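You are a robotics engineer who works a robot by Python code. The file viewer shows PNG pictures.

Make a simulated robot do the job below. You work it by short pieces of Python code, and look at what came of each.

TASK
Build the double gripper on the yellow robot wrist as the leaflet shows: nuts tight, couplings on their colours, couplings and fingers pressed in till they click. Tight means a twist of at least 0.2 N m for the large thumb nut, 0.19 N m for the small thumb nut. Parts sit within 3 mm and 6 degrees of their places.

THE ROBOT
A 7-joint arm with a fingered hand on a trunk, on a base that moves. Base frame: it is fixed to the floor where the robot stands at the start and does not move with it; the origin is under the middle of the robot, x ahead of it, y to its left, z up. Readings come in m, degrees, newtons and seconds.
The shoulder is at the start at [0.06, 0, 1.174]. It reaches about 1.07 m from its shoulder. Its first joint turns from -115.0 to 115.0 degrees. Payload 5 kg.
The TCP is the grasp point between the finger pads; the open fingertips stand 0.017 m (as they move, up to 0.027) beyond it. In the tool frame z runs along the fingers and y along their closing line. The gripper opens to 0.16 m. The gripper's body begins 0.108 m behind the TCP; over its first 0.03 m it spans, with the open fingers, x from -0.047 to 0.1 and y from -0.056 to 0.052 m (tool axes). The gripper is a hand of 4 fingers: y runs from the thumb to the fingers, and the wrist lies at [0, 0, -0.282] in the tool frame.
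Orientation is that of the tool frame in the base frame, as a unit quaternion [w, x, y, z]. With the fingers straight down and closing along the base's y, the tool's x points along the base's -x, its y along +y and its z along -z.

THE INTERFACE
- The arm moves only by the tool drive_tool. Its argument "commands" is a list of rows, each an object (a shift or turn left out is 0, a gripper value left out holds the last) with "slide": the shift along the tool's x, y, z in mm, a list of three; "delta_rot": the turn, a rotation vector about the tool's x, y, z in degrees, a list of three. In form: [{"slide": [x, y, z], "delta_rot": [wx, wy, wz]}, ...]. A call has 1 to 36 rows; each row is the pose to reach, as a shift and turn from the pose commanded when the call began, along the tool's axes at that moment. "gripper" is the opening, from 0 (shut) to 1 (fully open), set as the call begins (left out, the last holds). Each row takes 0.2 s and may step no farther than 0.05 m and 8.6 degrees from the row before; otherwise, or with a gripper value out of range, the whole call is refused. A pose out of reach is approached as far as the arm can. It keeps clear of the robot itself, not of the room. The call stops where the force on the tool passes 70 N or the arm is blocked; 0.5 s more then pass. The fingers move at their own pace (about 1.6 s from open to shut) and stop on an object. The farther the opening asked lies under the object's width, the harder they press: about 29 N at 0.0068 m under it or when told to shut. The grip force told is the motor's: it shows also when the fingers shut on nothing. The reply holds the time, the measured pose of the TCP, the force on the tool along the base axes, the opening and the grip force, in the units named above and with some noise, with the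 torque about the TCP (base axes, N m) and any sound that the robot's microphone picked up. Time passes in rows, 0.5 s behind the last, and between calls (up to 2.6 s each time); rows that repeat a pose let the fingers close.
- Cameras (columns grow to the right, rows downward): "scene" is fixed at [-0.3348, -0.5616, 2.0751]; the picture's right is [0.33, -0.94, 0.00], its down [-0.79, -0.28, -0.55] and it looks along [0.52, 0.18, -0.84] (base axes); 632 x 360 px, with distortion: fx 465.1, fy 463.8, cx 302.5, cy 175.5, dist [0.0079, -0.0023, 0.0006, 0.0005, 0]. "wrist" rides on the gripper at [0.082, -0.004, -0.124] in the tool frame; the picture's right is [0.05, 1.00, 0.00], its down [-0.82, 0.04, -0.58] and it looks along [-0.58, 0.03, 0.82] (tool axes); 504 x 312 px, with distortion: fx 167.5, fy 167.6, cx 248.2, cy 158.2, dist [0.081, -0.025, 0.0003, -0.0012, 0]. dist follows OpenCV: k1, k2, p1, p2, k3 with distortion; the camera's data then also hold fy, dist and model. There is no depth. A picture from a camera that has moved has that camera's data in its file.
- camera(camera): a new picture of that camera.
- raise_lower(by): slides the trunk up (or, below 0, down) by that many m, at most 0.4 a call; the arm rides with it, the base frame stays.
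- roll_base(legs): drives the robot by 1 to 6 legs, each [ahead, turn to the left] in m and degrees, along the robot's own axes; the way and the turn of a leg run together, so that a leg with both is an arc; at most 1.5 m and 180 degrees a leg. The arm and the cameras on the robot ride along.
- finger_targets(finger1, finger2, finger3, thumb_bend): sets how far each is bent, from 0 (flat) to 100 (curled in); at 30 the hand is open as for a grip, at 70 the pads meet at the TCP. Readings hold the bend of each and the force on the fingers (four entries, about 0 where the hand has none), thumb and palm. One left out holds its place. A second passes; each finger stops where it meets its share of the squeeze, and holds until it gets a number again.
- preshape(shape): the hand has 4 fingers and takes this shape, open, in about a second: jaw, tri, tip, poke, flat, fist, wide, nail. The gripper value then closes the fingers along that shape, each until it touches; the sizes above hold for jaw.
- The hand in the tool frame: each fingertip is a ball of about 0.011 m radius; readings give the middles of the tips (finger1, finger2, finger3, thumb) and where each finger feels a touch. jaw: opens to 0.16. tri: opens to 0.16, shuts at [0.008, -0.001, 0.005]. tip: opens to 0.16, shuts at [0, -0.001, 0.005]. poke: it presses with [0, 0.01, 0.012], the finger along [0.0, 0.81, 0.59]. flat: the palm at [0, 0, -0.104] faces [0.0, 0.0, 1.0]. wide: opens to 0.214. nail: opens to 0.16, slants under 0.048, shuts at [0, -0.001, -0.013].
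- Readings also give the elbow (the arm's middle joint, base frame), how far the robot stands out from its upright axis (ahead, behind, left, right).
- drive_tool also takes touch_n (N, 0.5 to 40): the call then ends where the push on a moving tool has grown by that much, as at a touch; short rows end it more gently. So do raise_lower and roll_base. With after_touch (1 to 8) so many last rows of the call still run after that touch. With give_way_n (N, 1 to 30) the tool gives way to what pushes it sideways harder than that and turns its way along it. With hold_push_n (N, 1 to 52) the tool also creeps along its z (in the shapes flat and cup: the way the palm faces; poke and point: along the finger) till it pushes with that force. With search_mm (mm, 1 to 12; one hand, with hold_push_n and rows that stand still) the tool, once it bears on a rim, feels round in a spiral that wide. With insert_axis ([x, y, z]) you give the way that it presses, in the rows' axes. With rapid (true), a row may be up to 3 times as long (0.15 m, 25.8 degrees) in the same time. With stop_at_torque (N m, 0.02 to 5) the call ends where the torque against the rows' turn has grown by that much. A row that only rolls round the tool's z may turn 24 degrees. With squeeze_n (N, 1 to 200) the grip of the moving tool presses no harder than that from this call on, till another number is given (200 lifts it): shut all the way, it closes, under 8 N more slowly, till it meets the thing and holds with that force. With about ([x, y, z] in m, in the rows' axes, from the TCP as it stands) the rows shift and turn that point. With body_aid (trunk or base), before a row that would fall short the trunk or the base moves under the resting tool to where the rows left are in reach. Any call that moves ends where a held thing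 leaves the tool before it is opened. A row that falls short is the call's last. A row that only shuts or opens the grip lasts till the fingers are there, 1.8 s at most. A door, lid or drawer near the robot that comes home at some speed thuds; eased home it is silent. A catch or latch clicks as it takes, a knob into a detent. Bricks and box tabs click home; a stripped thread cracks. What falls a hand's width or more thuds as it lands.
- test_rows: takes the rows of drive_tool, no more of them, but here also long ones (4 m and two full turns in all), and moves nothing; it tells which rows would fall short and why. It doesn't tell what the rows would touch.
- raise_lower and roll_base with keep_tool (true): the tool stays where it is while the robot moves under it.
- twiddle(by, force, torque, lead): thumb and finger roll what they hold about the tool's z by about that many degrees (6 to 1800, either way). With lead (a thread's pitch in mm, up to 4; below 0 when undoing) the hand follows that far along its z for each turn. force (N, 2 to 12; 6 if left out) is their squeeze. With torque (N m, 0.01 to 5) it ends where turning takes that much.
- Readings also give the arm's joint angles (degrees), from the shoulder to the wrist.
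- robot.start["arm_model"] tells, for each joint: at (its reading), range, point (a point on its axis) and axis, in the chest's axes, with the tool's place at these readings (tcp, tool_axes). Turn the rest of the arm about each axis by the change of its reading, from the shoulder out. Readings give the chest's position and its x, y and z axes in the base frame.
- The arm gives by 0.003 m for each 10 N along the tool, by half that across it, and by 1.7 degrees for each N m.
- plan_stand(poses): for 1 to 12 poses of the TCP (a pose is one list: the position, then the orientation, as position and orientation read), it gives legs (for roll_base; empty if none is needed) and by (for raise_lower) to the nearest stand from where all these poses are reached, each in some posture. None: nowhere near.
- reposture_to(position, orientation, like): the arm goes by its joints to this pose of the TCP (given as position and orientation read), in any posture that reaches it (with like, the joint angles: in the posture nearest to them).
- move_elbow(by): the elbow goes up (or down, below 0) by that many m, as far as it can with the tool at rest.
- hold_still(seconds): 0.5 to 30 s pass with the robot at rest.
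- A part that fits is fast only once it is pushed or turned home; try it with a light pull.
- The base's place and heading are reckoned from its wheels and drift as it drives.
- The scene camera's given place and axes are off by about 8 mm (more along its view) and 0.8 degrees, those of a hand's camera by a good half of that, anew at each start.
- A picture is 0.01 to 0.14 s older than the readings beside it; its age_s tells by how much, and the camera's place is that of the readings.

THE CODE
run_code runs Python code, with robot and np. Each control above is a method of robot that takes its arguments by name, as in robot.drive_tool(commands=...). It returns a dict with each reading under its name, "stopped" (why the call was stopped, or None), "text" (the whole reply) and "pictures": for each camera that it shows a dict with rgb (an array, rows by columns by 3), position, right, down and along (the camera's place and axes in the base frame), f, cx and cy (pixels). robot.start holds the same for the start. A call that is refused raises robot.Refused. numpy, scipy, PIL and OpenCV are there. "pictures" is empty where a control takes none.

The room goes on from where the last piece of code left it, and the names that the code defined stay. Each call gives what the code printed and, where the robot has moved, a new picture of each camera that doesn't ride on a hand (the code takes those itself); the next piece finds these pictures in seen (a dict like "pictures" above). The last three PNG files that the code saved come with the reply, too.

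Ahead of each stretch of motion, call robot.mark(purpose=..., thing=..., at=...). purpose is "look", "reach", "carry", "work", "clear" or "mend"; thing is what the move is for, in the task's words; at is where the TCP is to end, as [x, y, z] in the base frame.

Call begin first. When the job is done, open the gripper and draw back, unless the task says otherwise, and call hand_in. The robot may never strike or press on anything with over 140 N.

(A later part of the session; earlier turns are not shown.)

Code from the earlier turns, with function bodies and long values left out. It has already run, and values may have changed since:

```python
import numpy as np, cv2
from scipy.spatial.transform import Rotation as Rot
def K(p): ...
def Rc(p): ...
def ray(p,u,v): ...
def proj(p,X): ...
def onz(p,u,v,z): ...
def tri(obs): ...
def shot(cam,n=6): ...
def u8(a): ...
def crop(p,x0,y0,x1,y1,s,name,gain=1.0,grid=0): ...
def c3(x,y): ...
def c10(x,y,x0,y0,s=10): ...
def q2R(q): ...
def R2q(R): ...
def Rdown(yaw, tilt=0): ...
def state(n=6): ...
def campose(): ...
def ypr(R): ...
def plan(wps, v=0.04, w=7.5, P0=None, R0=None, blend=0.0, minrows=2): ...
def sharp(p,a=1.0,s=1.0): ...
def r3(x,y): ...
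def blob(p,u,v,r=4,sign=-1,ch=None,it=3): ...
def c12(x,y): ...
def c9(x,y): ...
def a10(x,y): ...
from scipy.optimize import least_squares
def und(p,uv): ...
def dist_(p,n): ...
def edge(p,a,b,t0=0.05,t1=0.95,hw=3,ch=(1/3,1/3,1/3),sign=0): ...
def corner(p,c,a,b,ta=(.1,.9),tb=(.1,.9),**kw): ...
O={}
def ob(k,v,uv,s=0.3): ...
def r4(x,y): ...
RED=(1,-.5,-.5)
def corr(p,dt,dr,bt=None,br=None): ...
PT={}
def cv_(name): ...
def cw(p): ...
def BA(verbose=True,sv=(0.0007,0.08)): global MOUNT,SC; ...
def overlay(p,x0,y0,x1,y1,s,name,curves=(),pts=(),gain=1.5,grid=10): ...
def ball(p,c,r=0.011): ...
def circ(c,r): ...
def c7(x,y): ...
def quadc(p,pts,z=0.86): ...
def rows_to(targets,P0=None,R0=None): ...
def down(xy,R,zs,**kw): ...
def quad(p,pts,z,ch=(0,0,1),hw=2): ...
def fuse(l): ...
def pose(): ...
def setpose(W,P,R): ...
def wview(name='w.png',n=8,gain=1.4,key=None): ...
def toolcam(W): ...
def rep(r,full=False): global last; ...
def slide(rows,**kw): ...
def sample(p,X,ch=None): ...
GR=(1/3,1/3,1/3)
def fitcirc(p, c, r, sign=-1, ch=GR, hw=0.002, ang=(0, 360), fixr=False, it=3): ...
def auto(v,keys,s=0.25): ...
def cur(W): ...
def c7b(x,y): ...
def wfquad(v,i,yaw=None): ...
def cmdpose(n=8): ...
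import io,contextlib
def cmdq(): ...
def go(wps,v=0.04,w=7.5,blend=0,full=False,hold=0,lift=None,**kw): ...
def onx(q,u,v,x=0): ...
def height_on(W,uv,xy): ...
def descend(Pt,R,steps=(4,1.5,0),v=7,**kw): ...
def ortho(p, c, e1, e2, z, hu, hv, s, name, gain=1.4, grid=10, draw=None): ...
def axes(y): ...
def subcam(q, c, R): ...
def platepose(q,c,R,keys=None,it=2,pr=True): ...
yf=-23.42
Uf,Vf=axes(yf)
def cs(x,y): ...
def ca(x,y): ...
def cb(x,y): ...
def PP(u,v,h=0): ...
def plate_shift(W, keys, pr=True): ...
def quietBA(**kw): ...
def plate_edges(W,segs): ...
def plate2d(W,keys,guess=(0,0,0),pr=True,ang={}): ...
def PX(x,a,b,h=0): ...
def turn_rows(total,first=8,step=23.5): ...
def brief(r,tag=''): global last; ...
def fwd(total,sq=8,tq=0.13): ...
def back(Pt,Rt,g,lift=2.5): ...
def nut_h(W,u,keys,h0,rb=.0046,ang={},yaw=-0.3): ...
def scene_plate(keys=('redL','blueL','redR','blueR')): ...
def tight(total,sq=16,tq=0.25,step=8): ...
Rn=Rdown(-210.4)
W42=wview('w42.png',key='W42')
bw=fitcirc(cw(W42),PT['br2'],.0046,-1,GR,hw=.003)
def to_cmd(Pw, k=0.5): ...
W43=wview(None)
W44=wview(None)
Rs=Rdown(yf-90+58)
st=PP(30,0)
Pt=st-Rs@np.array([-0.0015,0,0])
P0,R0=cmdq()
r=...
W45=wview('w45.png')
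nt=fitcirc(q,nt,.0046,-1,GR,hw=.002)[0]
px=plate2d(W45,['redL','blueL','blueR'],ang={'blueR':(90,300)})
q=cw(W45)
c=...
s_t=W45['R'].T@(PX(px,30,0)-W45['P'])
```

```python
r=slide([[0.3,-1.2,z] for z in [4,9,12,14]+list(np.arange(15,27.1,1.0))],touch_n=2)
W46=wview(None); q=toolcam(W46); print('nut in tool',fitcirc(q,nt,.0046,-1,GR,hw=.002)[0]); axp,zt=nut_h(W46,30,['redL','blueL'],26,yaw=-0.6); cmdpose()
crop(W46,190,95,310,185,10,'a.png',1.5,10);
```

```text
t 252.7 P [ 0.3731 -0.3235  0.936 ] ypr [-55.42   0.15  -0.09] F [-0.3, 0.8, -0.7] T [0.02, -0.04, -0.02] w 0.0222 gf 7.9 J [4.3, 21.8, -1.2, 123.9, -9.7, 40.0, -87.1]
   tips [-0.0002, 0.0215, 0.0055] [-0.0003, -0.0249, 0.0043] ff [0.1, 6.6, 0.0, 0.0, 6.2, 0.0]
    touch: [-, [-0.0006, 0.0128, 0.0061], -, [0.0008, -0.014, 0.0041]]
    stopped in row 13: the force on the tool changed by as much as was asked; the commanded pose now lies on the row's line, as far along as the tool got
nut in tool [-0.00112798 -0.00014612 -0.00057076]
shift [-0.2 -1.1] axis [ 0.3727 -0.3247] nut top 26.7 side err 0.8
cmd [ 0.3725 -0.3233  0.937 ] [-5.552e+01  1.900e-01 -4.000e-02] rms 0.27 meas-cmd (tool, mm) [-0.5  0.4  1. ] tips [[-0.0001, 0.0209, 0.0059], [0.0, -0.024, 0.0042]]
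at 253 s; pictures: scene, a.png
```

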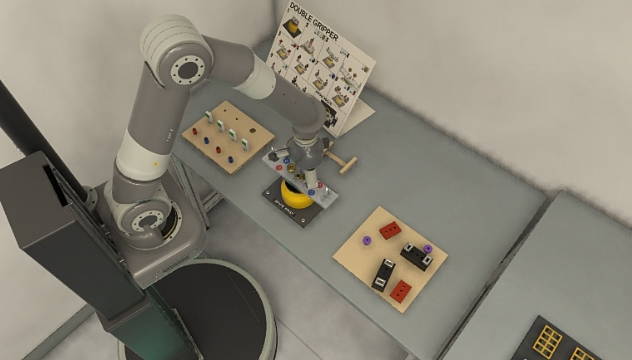

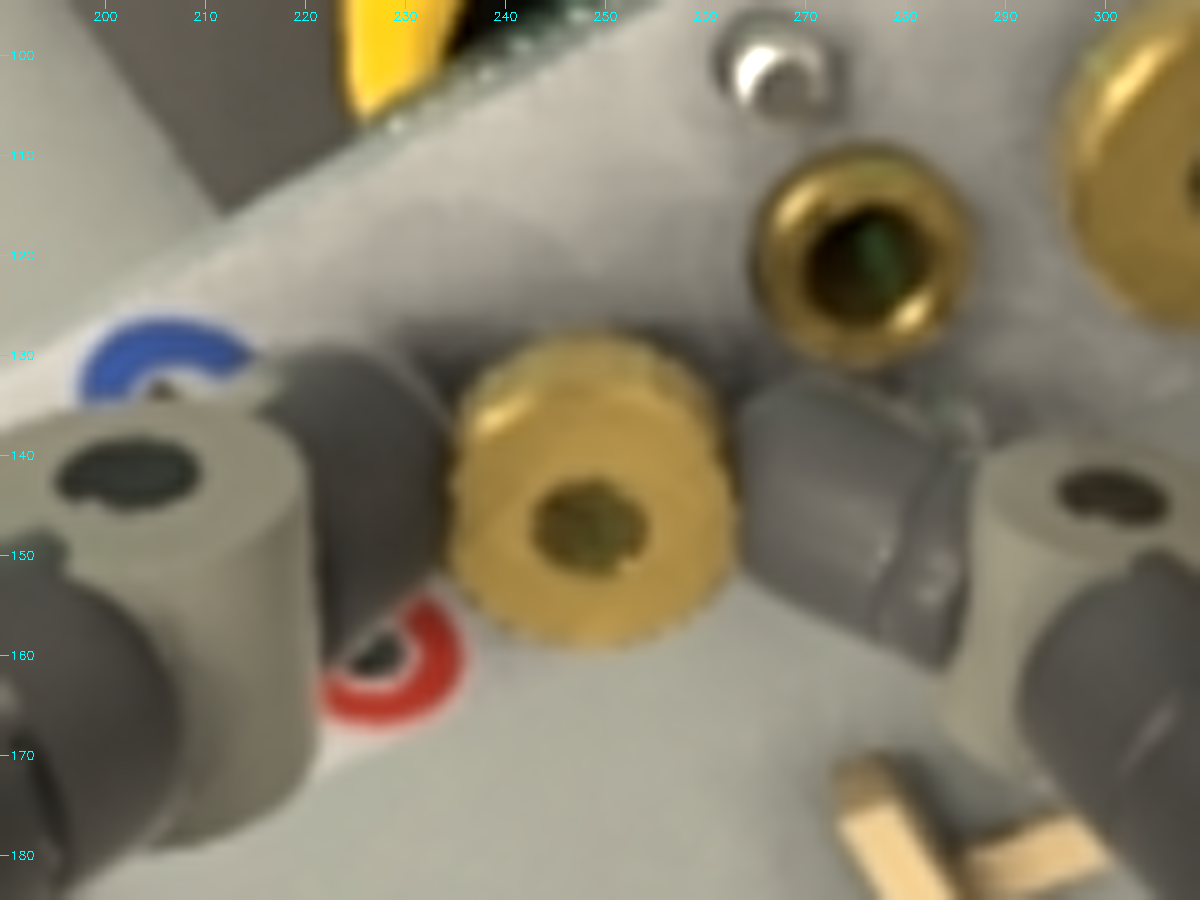

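```python
NC=np.array([0.3727,-0.3238,0.9372]); Ra=Rdown(yf-90+58)
robot.mark(purpose='work',thing='second large thumb nut',at=[NC[0],NC[1],0.932])
r=fwd(87); turned=87
for i in range(5):
    NC[2]-=1.25e-3*87/360
    r=back(NC,Ra,0.205,lift=0 if NC[2]>0.9355 else 2.5)
    if i==4: W47=wview(None); nut_h(W47,30,['redL','blueL'],25,yaw=-0.6)
    r=fwd(87); turned+=87
    if r['stopped']: break
crop(W47,190,95,310,185,10,'a.png',1.5,10);
```

```text
fwd t 254.2 [ 0.3729 -0.3237  0.9374] yaw -142.82 F [3.4, -1.0, -1.5] T [-0.09, -0.02, 0.04] w 0.0219 ff 7.7 5.1 J -12.6 -20.2 -11.3 [None, [-0.0005, 0.0141, 0.0064], None, [0.0011, -0.0127, 0.004]] []
back t 256.8 [ 0.3737 -0.3238  0.9362] yaw -55.24 F [-1.1, 0.0, -0.1] T [-0.03, 0.02, 0.0] w 0.0335 ff 0.0 0.0 J 4.6 -0.8 -86.7  []
fwd t 258.9 [ 0.3741 -0.3243  0.9369] yaw -142.52 F [-0.2, -1.2, 0.1] T [-0.05, 0.0, 0.02] w 0.0236 ff 7.3 6.4 J -12.2 -19.9 -11.4 [None, [-0.0004, 0.013, 0.006], None, [0.0022, -0.0131, 0.0041]] []
back t 261.4 [ 0.3739 -0.3236  0.936 ] yaw -55.02 F [0.2, 0.4, -0.1] T [-0.01, -0.01, -0.02] w 0.0319 ff 0.0 0.0 J 4.8 -0.6 -86.8  []
fwd t 263.9 [ 0.3733 -0.3246  0.9364] yaw -142.34 F [0.1, -1.6, -1.4] T [-0.01, -0.02, 0.01] w 0.0235 ff 6.4 5.4 J -12.1 -19.7 -11.4 [None, [-0.0019, 0.0137, 0.0067], None, [0.002, -0.0129, 0.0042]] []
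back t 266.9 [ 0.3728 -0.3238  0.9358] yaw -55.4 F [-0.1, -0.7, 0.3] T [0.02, 0.01, 0.03] w 0.0319 ff 0.0 0.0 J 5.0 -0.7 -87.3  []
fwd t 268.8 [ 0.3742 -0.3243  0.9362] yaw -142.75 F [3.7, 1.4, -0.7] T [-0.01, -0.02, 0.03] w 0.0236 ff 7.2 5.8 J -12.3 -20.0 -11.4 [None, [-0.0015, 0.0145, 0.0061], None, [0.0012, -0.0148, 0.0043]] []
back t 271.3 [ 0.3738 -0.3222  0.9358] yaw -55.18 F [-0.5, 0.9, 0.8] T [-0.01, 0.01, 0.01] w 0.0318 ff 0.1 0.0 J 4.8 -0.8 -87.4  []
fwd t 273.6 [ 0.3741 -0.325   0.9357] yaw -143.04 F [3.5, -0.6, 1.0] T [-0.03, -0.02, 0.04] w 0.0234 ff 7.5 5.3 J -12.4 -20.1 -11.3 [None, [-0.0026, 0.0142, 0.0061], None, [0.0016, -0.0135, 0.0043]] []
back t 276.1 [ 0.373  -0.323   0.9357] yaw -55.22 F [0.6, 0.1, 0.1] T [0.02, -0.01, -0.02] w 0.0321 ff 0.0 0.0 J 6.4 1.2 -85.9  []
shift [-0.3 -0.9] axis [ 0.3726 -0.3245] nut top 24.6 side err 0.7
fwd t 278.3 [ 0.3734 -0.3243  0.9343] yaw -142.42 F [3.1, -0.7, 0.6] T [0.0, 0.01, 0.04] w 0.0255 ff 7.4 5.6 J -12.2 -19.9 -11.8 [None, [-0.0006, 0.0142, 0.0057], None, [0.0012, -0.0139, 0.0045]] []
at 278 s; pictures: scene, a.png
```

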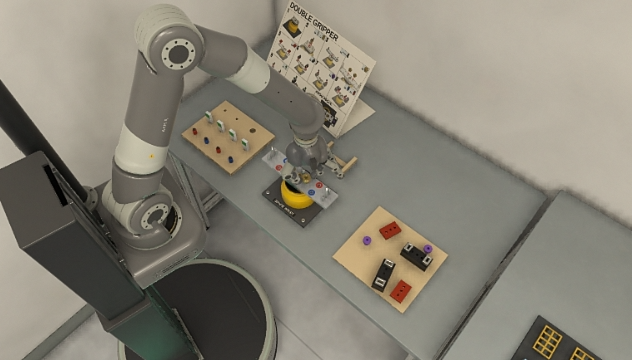

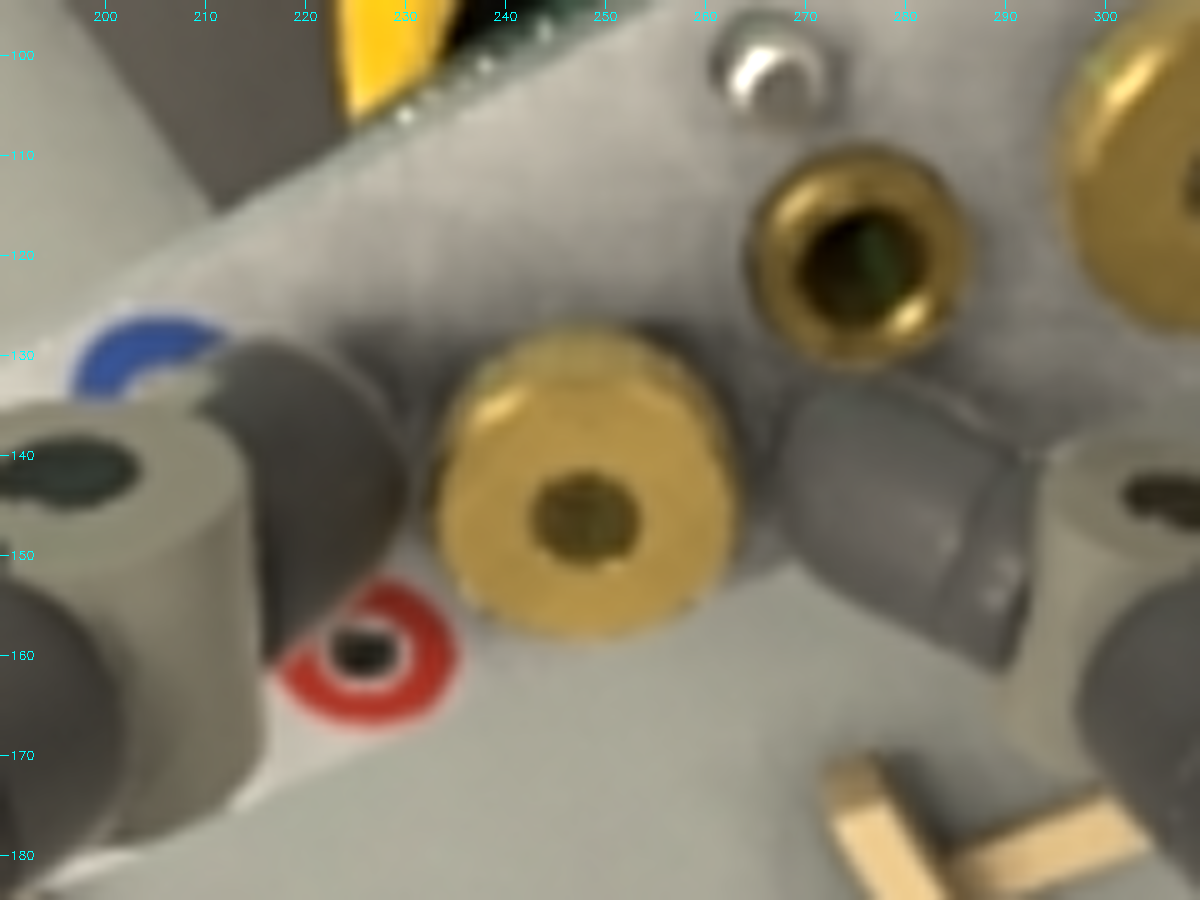

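```python
def quiet(fn,*a,**k):
    f=io.StringIO()
    with contextlib.redirect_stdout(f): r=fn(*a,**k)
    return r,f.getvalue()
NC[0]+=0.0003
for i in range(17):
    NC[2]=max(NC[2]-1.25e-3*87/360,0.9322)
    r,txt=quiet(back,NC,Ra,0.205)
    if r['stopped'] or max(r['finger forces'])>0.6 or np.linalg.norm(r['ft_force'])>2.5: print(txt)
    if r['stopped']: break
    r,txt=quiet(fwd,87,sq=10); turned+=87
    print(turned,r['position'],r['ft_force'],r['ft_torque'][2],r['stopped'])
    if r['stopped'] or r['ft_torque'][2]>0.11: break
print(txt)
```

```text
609 [0.3725, -0.3256, 0.9346] [-0.3, -0.2, 0.3] 0.02 None
696 [0.3722, -0.3247, 0.934] [-0.5, -2.0, -0.7] 0.0 None
783 [0.3733, -0.3245, 0.9334] [1.5, 0.2, 0.2] 0.03 None
870 [0.3738, -0.3241, 0.9341] [-0.3, 0.8, 0.1] 0.04 None
957 [0.3719, -0.3253, 0.9335] [-3.2, -1.4, -0.3] 0.05 None
1044 [0.3712, -0.3227, 0.9321] [2.3, 0.4, 0.3] 0.01 None
1131 [0.3728, -0.3234, 0.9334] [-0.4, -2.5, 0.4] 0.03 None
1218 [0.3726, -0.3239, 0.9326] [-0.8, 1.7, 0.0] 0.06 None
1305 [0.3738, -0.324, 0.9327] [0.8, -2.9, 0.5] 0.02 None
1392 [0.3735, -0.324, 0.9322] [0.5, -0.7, 0.1] 0.03 None
1479 [0.3735, -0.3232, 0.9321] [0.2, -1.2, 0.4] 0.04 None
1566 [0.3749, -0.3223, 0.9324] [5.2, 5.2, 0.4] 0.07 None
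1653 [0.3772, -0.321, 0.9322] [5.5, 5.0, 0.3] 0.11 None
1740 [0.3712, -0.3274, 0.9324] [-6.0, -3.9, -0.1] 0.16 None
fwd t 349.8 [ 0.3711 -0.3267  0.9323] yaw -142.78 F [-6.0, -3.9, -0.1] T [-0.03, 0.03, 0.16] w 0.0232 ff 6.9 10.5 J -14.7 -23.1 -13.7 [None, [0.0015, 0.0133, 0.0069], None, [0.0027, -0.0141, 0.004]] []
at 350 s; pictures: scene
```

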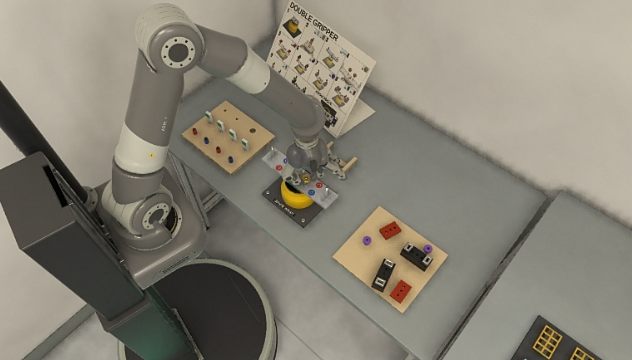

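```python
r=back(NC,Rdown(yf-90+40),0.205)
W48=wview(None); nut_h(W48,30,['redL','blueL'],21,yaw=-0.6); crop(W48,190,95,310,185,10,'a.png',1.5,10)
r=tight(60,sq=18,tq=0.30,step=3)
```

```text
back t 353.0 [ 0.3731 -0.3238  0.9334] yaw -73.27 F [1.1, 0.0, 0.0] T [-0.02, -0.01, -0.04] w 0.0324 ff 0.0 0.0 J 0.0 -5.9 -71.5  []
shift [-1.5 -0.2] axis [ 0.3715 -0.3238] nut top 22.3 side err 1.3
tight t 355.4 [ 0.3734 -0.3234  0.9315] yaw -82.52 F [0.1, 0.1, 0.9] T [0.0, 0.0, 0.24] w 0.0222 ff 17.7 18.2 J -1.5 -7.7 -63.9 [None, [-0.001, 0.0136, 0.0067], None, [0.0006, -0.0142, 0.0025]] ['stopped in row 5: the torque grew by the amount asked; the commanded pose is now the measured one']
at 355 s; pictures: scene, a.png
```

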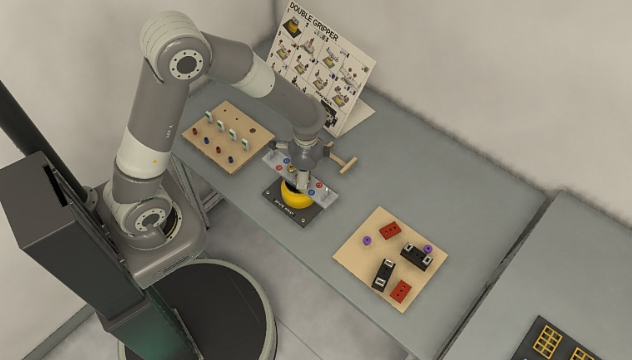

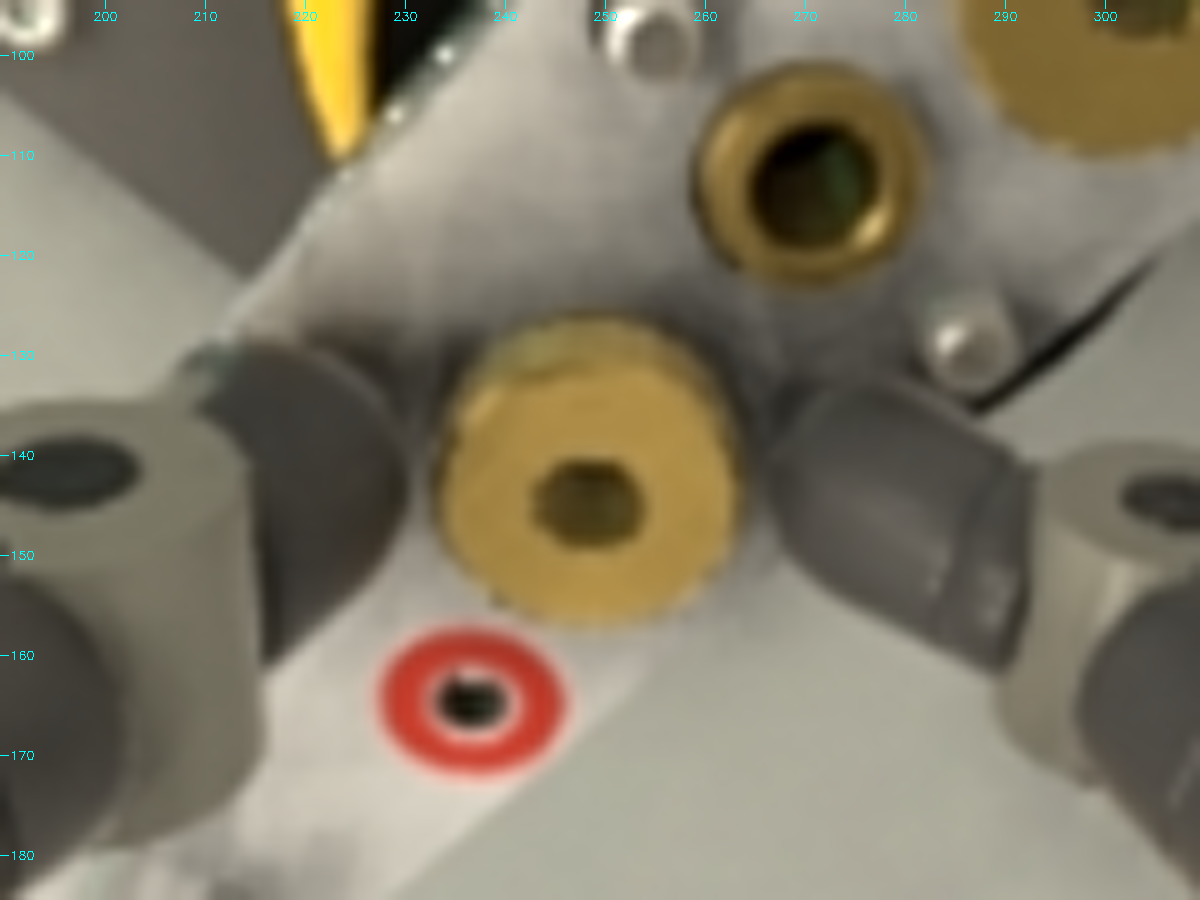

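```python
r=brief(robot.drive_tool(commands=[{'delta_rot':[0,0,a]} for a in (1,2,3,4,5,6,7,8)],stop_at_torque=0.09),'more')
# map the right tray again from the last close view
q=cw(W42)
for k,r_ in {'r1a':.003,'r1c':.003,'r1b':.003,'r2a':.003,'r2c':.003,'r2b':.003,'br2':.0046,'pu1':.0035,'pu2':.0035,'k2c':.003}.items():
    c,rr,e=fitcirc(q,PT[k]+[-.001,-.002,0],r_,-1,GR,hw=.0025); c,rr,e=fitcirc(q,c,rr,-1,GR,hw=.0012); print(k,((c-PT[k])*1e3).round(1),round(rr*1e3,1),round(e,2)); ob(k,'W42',proj(q,c)[0],.3)
O['k1b'].pop('W27',None)
ls=quietBA(verbose=['r1','r2','pu','k2','tR','br'],sv=(0.0008,0.12)); print('\n'.join(ls[-22:]))
ortho(cv_('W42'),PT['k2c'],Uf,Vf,PT['k2sl'][2],55,30,13,'a.png',2.0);ortho(cv_('W42'),PT['r1c'],Uf,Vf,PT['r1c'][2],40,40,10,'b.png',1.5);
```

```text
more t 356.9 [ 0.3735 -0.323   0.9315] yaw -85.02 F [0.0, 0.2, 0.0] T [0.03, 0.01, 0.28] w 0.0222 ff 18.7 19.3 J -1.6 -8.1 -62.1 [None, [-0.0011, 0.0134, 0.0054], None, [0.002, -0.0144, 0.0038]] ['stopped in row 4: the torque grew by the amount asked; the commanded pose is now the measured one']
r1a [-1.8 -3.5  0. ] 3.3 0.21
r1c [-1.7 -3.5  0. ] 3.3 0.18
r1b [-2.1 -2.9  0. ] 3.4 0.19
r2a [ 0.2 -2.9  0. ] 3.2 0.43
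r2c [-0.4 -2.7  0. ] 3.4 0.4
r2b [-0.6 -3.2  0. ] 3.4 0.33
br2 [-0.9 -2.7  0. ] 4.7 0.3
pu1 [-1.6 -3.3  0. ] 3.2 0.37
pu2 [-2.7 -2.7  0. ] 2.6 0.36
k2c [-2.1 -2.5  0. ] 3.2 0.13
cost 56.5 mount mm [0.5 4.8 1.9] +- [0.4 0.6 0.7] deg [ 0.04 -0.23  0.36] +- [0.07 0.07 0.07] tool-frame mm [-4.9  0.8 -1.2]
W16 4 rms 0.1 [-0.9  0.5 -0.4] [0.   0.08 0.  ] []
W21 15 rms 0.17 [ 0.1  0.4 -0.1] [-0.02 -0.04 -0.  ] []
W22 10 rms 0.1 [ 0.3 -0.2 -0.5] [ 0.   -0.04 -0.02] []
W26 4 rms 0.21 [-0.4 -0.4 -0.2] [-0.04  0.05 -0.04] []
W27 7 rms 0.11 [-0.1 -0.2 -0.5] [ 0.03  0.03 -0.02] []
W42 10 rms 0.09 [0.8 0.7 0.8] [0.04 0.02 0.03] []
tR_FL [ 0.4219 -0.5484  0.8061] [0.7 0.9 1.2]
tR_NL [ 0.2116 -0.4562  0.8061] [0.5 0.5 1.1]
br1 [ 0.2294 -0.5296  0.827 ] [0.5 0.6 1.1]
br2 [ 0.2296 -0.6867  0.827 ] [0.6 0.7 1.1]
pu1 [ 0.2861 -0.5409  0.8269] [0.5 0.6 1. ]
pu2 [ 0.3133 -0.7152  0.8268] [0.6 0.7 1. ]
r1a [ 0.3329 -0.5887  0.8183] [0.5 0.6 1. ]
r1c [ 0.344  -0.5987  0.8183] [0.5 0.6 1. ]
r1b [ 0.3553 -0.6087  0.8184] [0.5 0.6 1. ]
r2a [ 0.1545 -0.6615  0.8183] [0.8 0.8 1. ]
r2c [ 0.1685 -0.6671  0.8183] [0.7 0.7 1. ]
r2b [ 0.1825 -0.6724  0.8183] [0.8 0.7 1. ]
k2sl [ 0.2918 -0.6595  0.8453] [0.7 1.  1.1]
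k2c [ 0.2807 -0.6875  0.8348] [0.6 0.7 1.1]
k2sr [ 0.2678 -0.716   0.8453] [1.3 1.2 1.1]
at 357 s; pictures: scene, a.png, b.png
```

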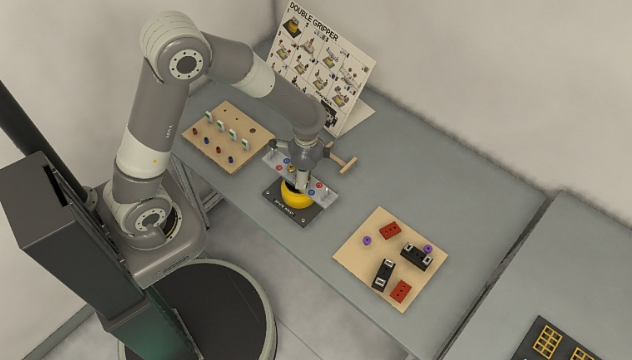

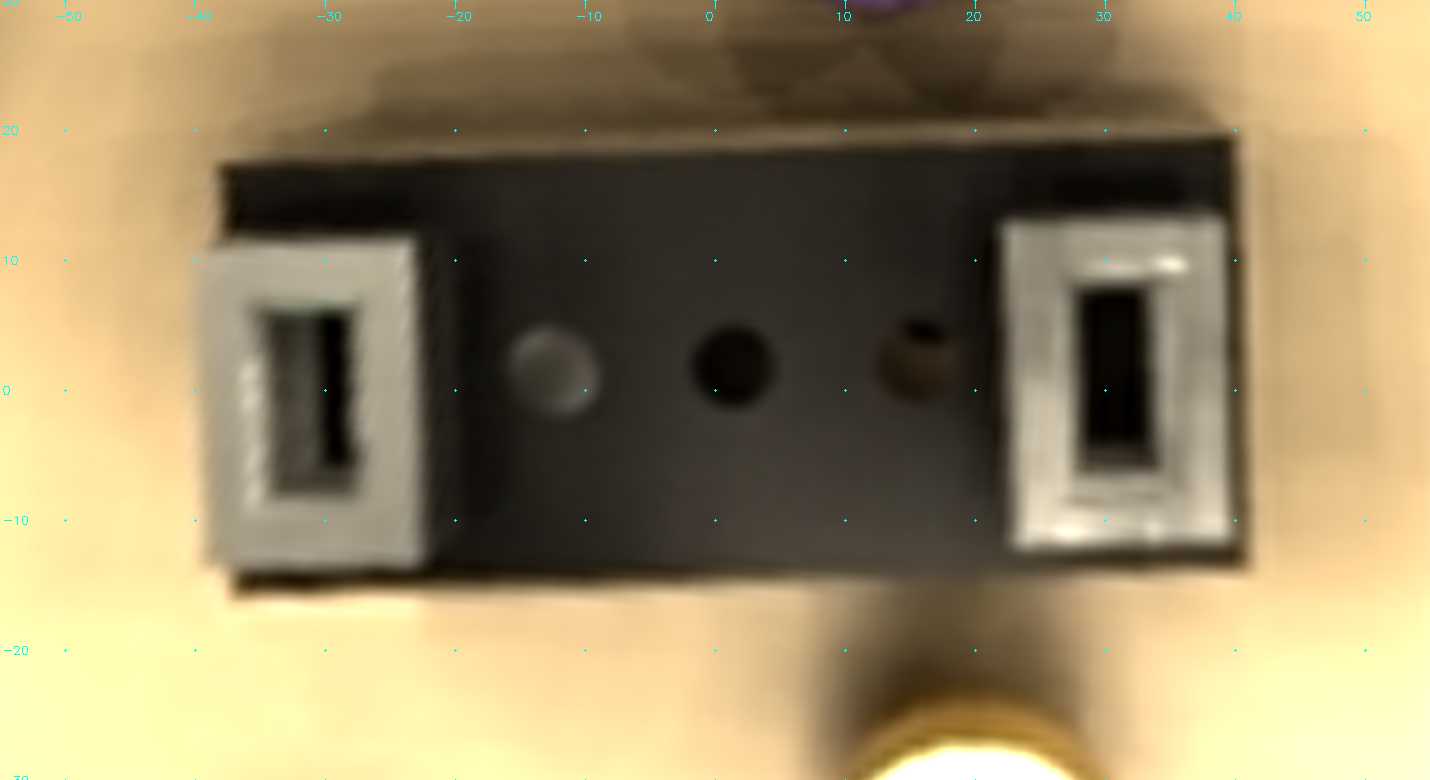

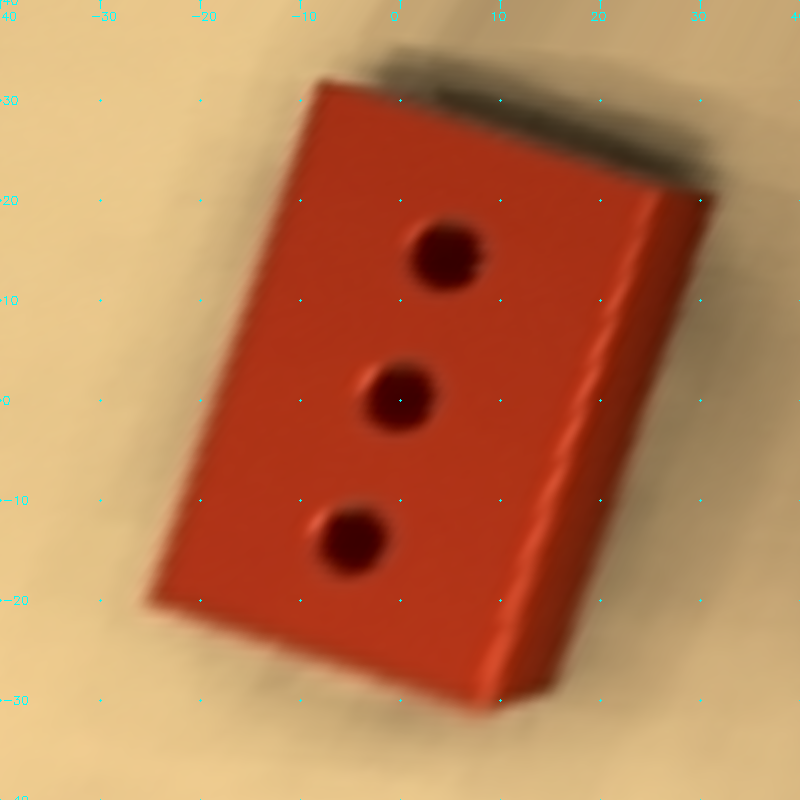

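```python
robot.mark(purpose='clear',thing='second large thumb nut',at=[0.373,-0.323,0.945])
r=slide([[0,0,-0.5],[0,0,-4],[0,0,-12]],gripper=0.26)
b=PT['r1c']; d=PT['r1b']-PT['r1a']; y1=np.degrees(np.arctan2(d[1],d[0])); print(y1)
def Rroll(yaw,roll): return Rdown(yaw)@Rot.from_euler('x',roll,degrees=True).as_matrix()
Rn=Rroll(y1-90,1.0); print('finger lower by',(Rn@np.array([0,0.08,0]))[2])
robot.mark(purpose='reach',thing='red spacer',at=[b[0],b[1],0.825])
P0,R0=cmdq()
r=go([(P0+[0,-0.005,0.06],R0),(np.array([0.35,-0.50,1.005]),Rdown(-120)),(np.array([b[0],b[1],0.93]),Rn),(np.array([b[0],b[1],0.862]),Rn)],blend=1.0,v=0.045,gripper=0.41)
W49=wview('w49.png')
def holes3(q,c,yawh,r_=.0033,sp=.015,keys=(-1,0,1),pr=True):
    e=np.array([np.cos(np.radians(yawh)),np.sin(np.radians(yawh)),0]); out=[]
    for k in keys:
        cc,rr,er=fitcirc(q,c+e*sp*k,r_,-1,GR,hw=.003); cc,rr,er=fitcirc(q,cc,rr,-1,GR,hw=.0012); out.append(cc)
        if pr: print('   hole',cc.round(4),round(rr*1e3,2),round(er,2))
    out=np.array(out); d=out[-1]-out[0]; yy=np.degrees(np.arctan2(d[1],d[0])); e=d/np.linalg.norm(d)
    cen=np.mean([o-e*sp*k for o,k in zip(out,keys)],0)
    if pr: print('   centre',cen.round(4),'dir',round(yy,2),'span',np.linalg.norm(d).round(4))
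    return cen,yy
c1,y1=holes3(cw(W49),PT['r1c'],y1)
```

```text
t 358.8 P [ 0.374  -0.3246  0.9445] ypr [-8.557e+01  2.800e-01  1.000e-02] F [0.6, -0.7, 0.4] T [0.02, 0.01, 0.02] w 0.0415 gf 0.1 J [-2.0, 21.1, -8.5, 123.5, -5.3, 41.7, -61.8]
   tips [-0.0005, 0.0306, 0.0066] [0.0007, -0.0332, 0.004] ff [0.1, 0.0, 0.1, 0.0, 0.0, 0.1]
-41.79307102763954
finger lower by -0.001396192514982681
t 361.8 P [ 0.3463 -0.5992  0.8628] ypr [-1.319e+02  8.000e-02 -9.400e-01] F [0.6, 0.8, 0.1] T [0.02, -0.01, 0.02] w 0.0654 gf 0.0 J [15.1, 52.8, -16.4, 81.5, 1.8, 57.2, -46.3]
   tips [0.0005, 0.043, 0.0067] [-0.0004, -0.0442, 0.0041] ff [0.0, 0.1, 0.0, 0.1, 0.0, 0.0]
    err to target (mm) [ 2.3 -0.5  0.8]
   hole [ 0.3329 -0.5889  0.8183] 3.45 0.26
   hole [ 0.3441 -0.5991  0.8183] 3.54 0.21
   hole [ 0.3555 -0.6091  0.8183] 3.39 0.21
   centre [ 0.3442 -0.599   0.8183] dir -41.75 span 0.0303
at 362 s; pictures: scene, w49.png
```

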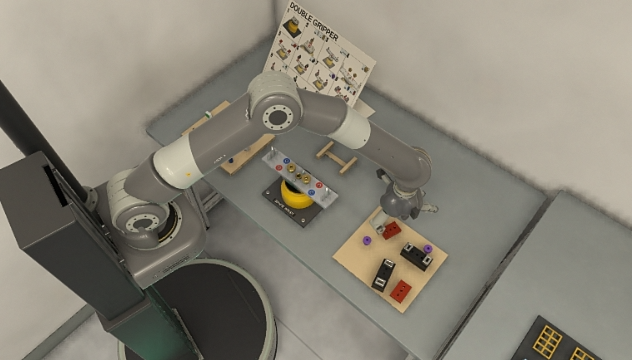

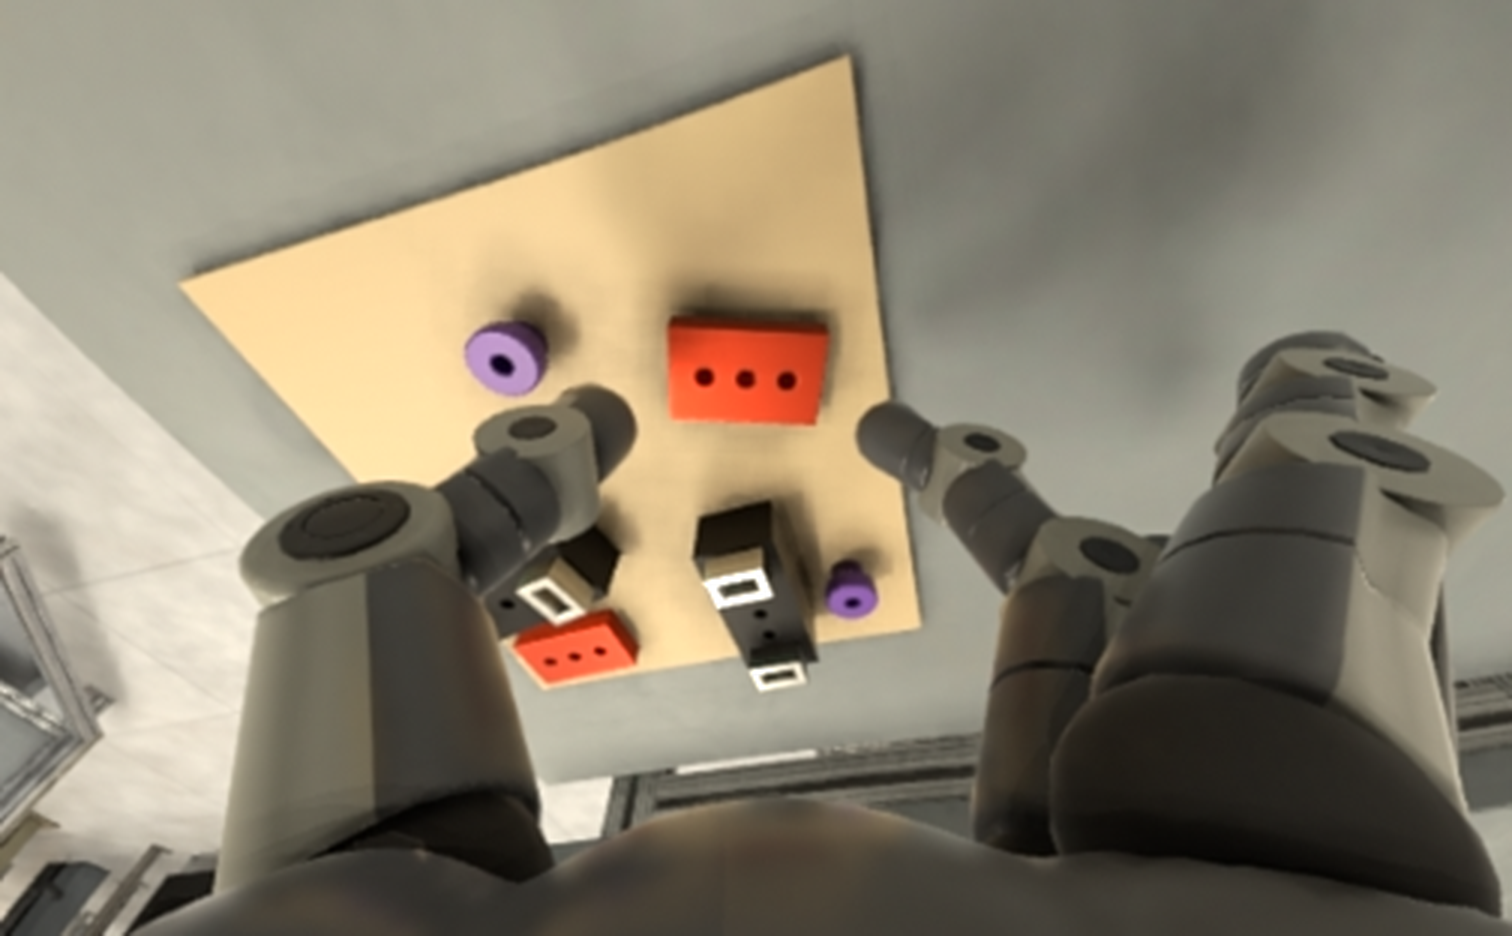

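```python
Pt=c1-Rn@np.array([0,-0.0006,0.007]); Pt[2]=0.8222; Pt=to_cmd(Pt)
r=descend(Pt,Rn,steps=(12,8,6,5,4,3,2,1,0),v=10,touch_n=2)
W50=wview(None); q=toolcam(W50); zs_=W50['P'][2]-PT['r1c'][2]; ct,yt=holes3(q,np.array([0,-.0006,zs_]),90)
crop(W50,180,105,320,185,10,'a.png',1.4,10);
```

```text
t 364.8 P [ 0.3447 -0.6     0.8255] ypr [-1.3186e+02  8.0000e-02 -8.8000e-01] F [0.5, -0.2, 0.8] T [-0.04, -0.01, -0.02] w 0.0653 gf 0.0 J [15.1, 56.8, -16.7, 80.6, 4.9, 53.9, -46.8]
   tips [-0.0004, 0.0426, 0.0059] [-0.0004, -0.0442, 0.0041] ff [0.1, 0.9, 0.0, 0.0, 0.0, 0.0]
    touch: [-, [0.0002, 0.0429, 0.0201], -, -]
    stopped in row 10: the force on the tool changed by as much as was asked; the commanded pose now lies on the row's line, as far along as the tool got
    err to target (mm) [ 0.9 -0.7  3.3]
   hole [ 0.0003 -0.017   0.0072] 3.47 0.19
   hole [ 0.0002 -0.002   0.0072] 3.63 0.2
   hole [0.0001 0.013  0.0072] 3.52 0.21
   centre [ 0.0002 -0.002   0.0072] dir 90.33 span 0.03
at 365 s; pictures: scene, a.png
```

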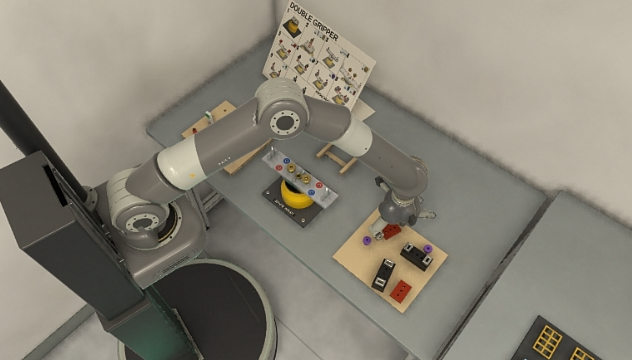

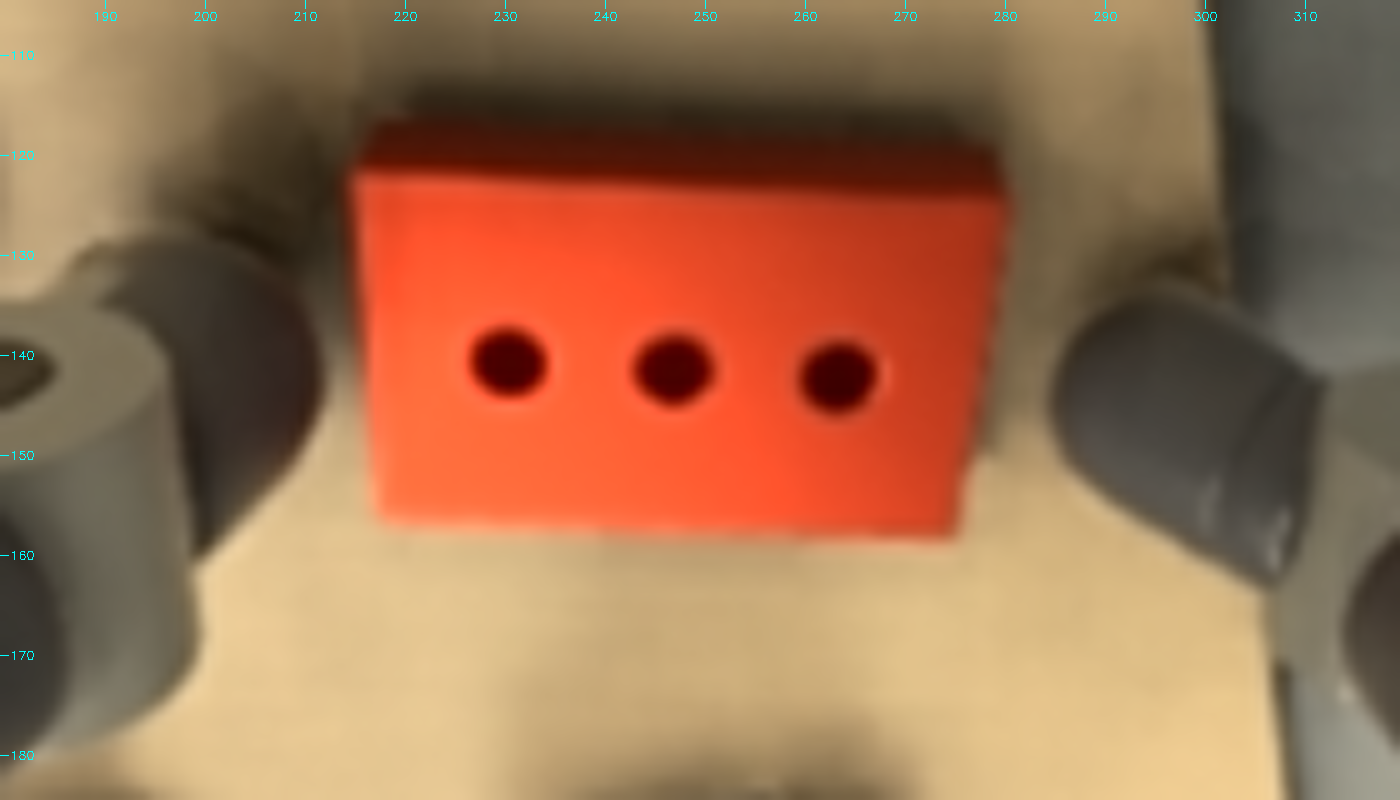

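```python
rows=[{'slide':[0,-0.6,0.6],'delta_rot':[-0.8,0,0.15]},{'slide':[0,-1.0,1.2],'delta_rot':[-1.6,0,0.3]}]
rows+=[rows[-1]]*6
r=rep(robot.drive_tool(commands=rows,gripper=0,squeeze_n=6,hold_push_n=2.5))
W51=wview(None); crop(W51,180,105,320,185,10,'a.png',1.4,10);
```

```text
t 366.9 P [ 0.3441 -0.5984  0.8247] ypr [-1.3232e+02 -1.2000e-01  4.2000e-01] F [-0.3, 0.3, 3.4] T [0.08, 0.13, -0.03] w 0.0515 gf 5.8 J [15.2, 55.9, -16.4, 82.6, 6.2, 51.2, -46.2]
   tips [0.0002, 0.0349, 0.0062] [0.0002, -0.039, 0.0048] ff [0.1, 5.3, 0.0, 0.0, 7.5, 0.1]
    mean force: [-0.39, 0.16, 2.36]
    touch: [-, [0.0, 0.0285, 0.0074], -, [0.0011, -0.034, 0.0113]]
at 367 s; pictures: scene, a.png
```

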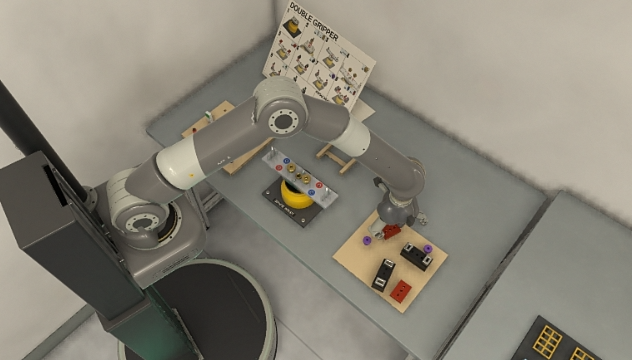

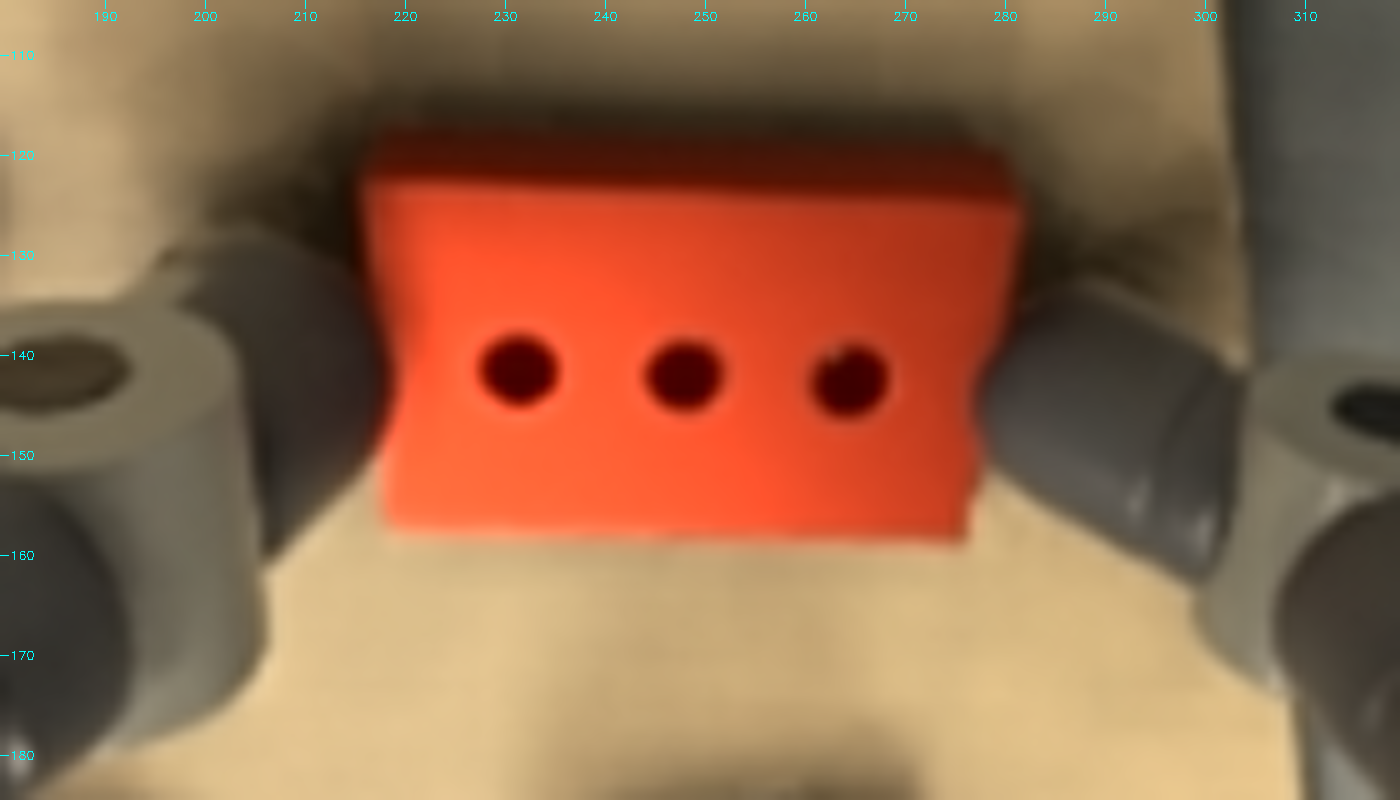

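```python
robot.mark(purpose='carry',thing='red spacer',at=PP(-110,0,19).round(4).tolist())
r=slide([[0,0,-1],[0,0,-3],[0,0,-7],[0,0,-13],[0,0,-20],[0,0,-25]])
W52=wview(None); crop(W52,180,105,320,185,10,'a.png',1.4,10);
def rectpose(q,c,R,hx,hy,holes,ch=RED,sign=1,it=3,edges=(0,1,2,3),pr=True,ranges={},hw0=.002):
    # top face of a block: rectangle +-hx, +-hy with dark holes [(x,y,r)], frame z up
    from scipy.ndimage import gaussian_filter1d as gf
    for i in range(it):
        s=subcam(q,c,R); hw=hw0 if i==0 else .0012; pts=[];
        for j in edges:
            n=np.array([(1,0,0),(0,1,0),(-1,0,0),(0,-1,0)][j],float); t=np.array([-n[1],n[0],0]); dn=hx if j%2==0 else hy; L_=hy if j%2==0 else hx
            ts=np.concatenate([np.linspace(a,b,10) for a,b in ranges.get(j,[(-.85,.85)])])*L_; ss=np.linspace(-hw,hw,41)
            G=sample(s,n*dn+ts[:,None,None]*t+ss[None,:,None]*n,ch); D=-sign*gf(G,3,axis=1,order=1,mode='nearest'); k=D.argmax(1)
            for tt,kk in zip(ts,k): pts.append((ray(s,*proj(s,n*(dn+ss[kk])+tt*t)[0]),n,dn))
        hs=[(ray(s,*proj(s,fitcirc(s,[x,y,0],r_,-1,GR,hw=hw)[0])[0]),np.array([x,y,0])) for x,y,r_ in holes]
        def f(x):
            M=Rot.from_rotvec(x[3:6]).as_matrix(); res=[]
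            def hit(od): o=M.T@(od[0]-x[:3]); d=M.T@od[1]; return o-d*o[2]/d[2]
            for od,n,dn in pts: res.append((hit(od)@n-dn-x[6])*1e3*.4)
            for od,X in hs: res+=list((hit(od)-X)[:2]*1e3*1.5)
            res.append(x[6]*1e3/.3*.2); return np.array(res)
        so=least_squares(f,np.zeros(7),x_scale=1e-3,loss='soft_l1',f_scale=.15); c=c+R@so.x[:3]; R=R@Rot.from_rotvec(so.x[3:6]).as_matrix()
    if pr: print('   block',(c*1e3).round(1),'tilt x,y,yaw',(Rot.from_matrix(R@FLIP).as_euler('xyz',degrees=True)).round(2),'rms',np.sqrt(np.mean(so.fun**2)).round(2),'grow',round(so.x[6]*1e3,2))
    return c,R
FLIP=np.diag([-1.,1,-1]); H3=[(0,-.015,.0034),(0,0,.0035),(0,.015,.0034)]; RG={1:[(-.9,-.55),(.55,.9)],3:[(-.9,-.55),(.55,.9)]}
for W in (W50,W51,W52): cs_,Rs_=rectpose(toolcam(W),np.array([0,-.0012,.007]),FLIP,.018,.028,H3,ch=(1,-.6,-.4),ranges=RG)
```

```text
t 368.4 P [ 0.345  -0.5988  0.8488] ypr [-132.36   -0.14    0.57] F [-0.1, 0.5, -0.5] T [0.01, -0.02, 0.04] w 0.051 gf 6.1 J [15.0, 53.4, -16.8, 83.3, 5.1, 53.0, -46.5]
   tips [0.0002, 0.0349, 0.0062] [0.0002, -0.039, 0.0048] ff [0.0, 5.1, 0.1, 0.0, 4.8, 0.0]
    touch: [-, [-0.0004, 0.0284, 0.0069], -, [0.0003, -0.028, 0.0064]]
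   block [ 0.2 -2.   7.3] tilt x,y,yaw [-0.15  0.7   0.1 ] rms 0.09 grow -0.1
   block [ 0.1 -1.   6.4] tilt x,y,yaw [0.6  0.91 0.12] rms 0.1 grow -0.1
   block [ 0.2 -1.   6.3] tilt x,y,yaw [ 0.28 -2.36  0.59] rms 0.12 grow -0.51
at 368 s; pictures: scene, a.png
```

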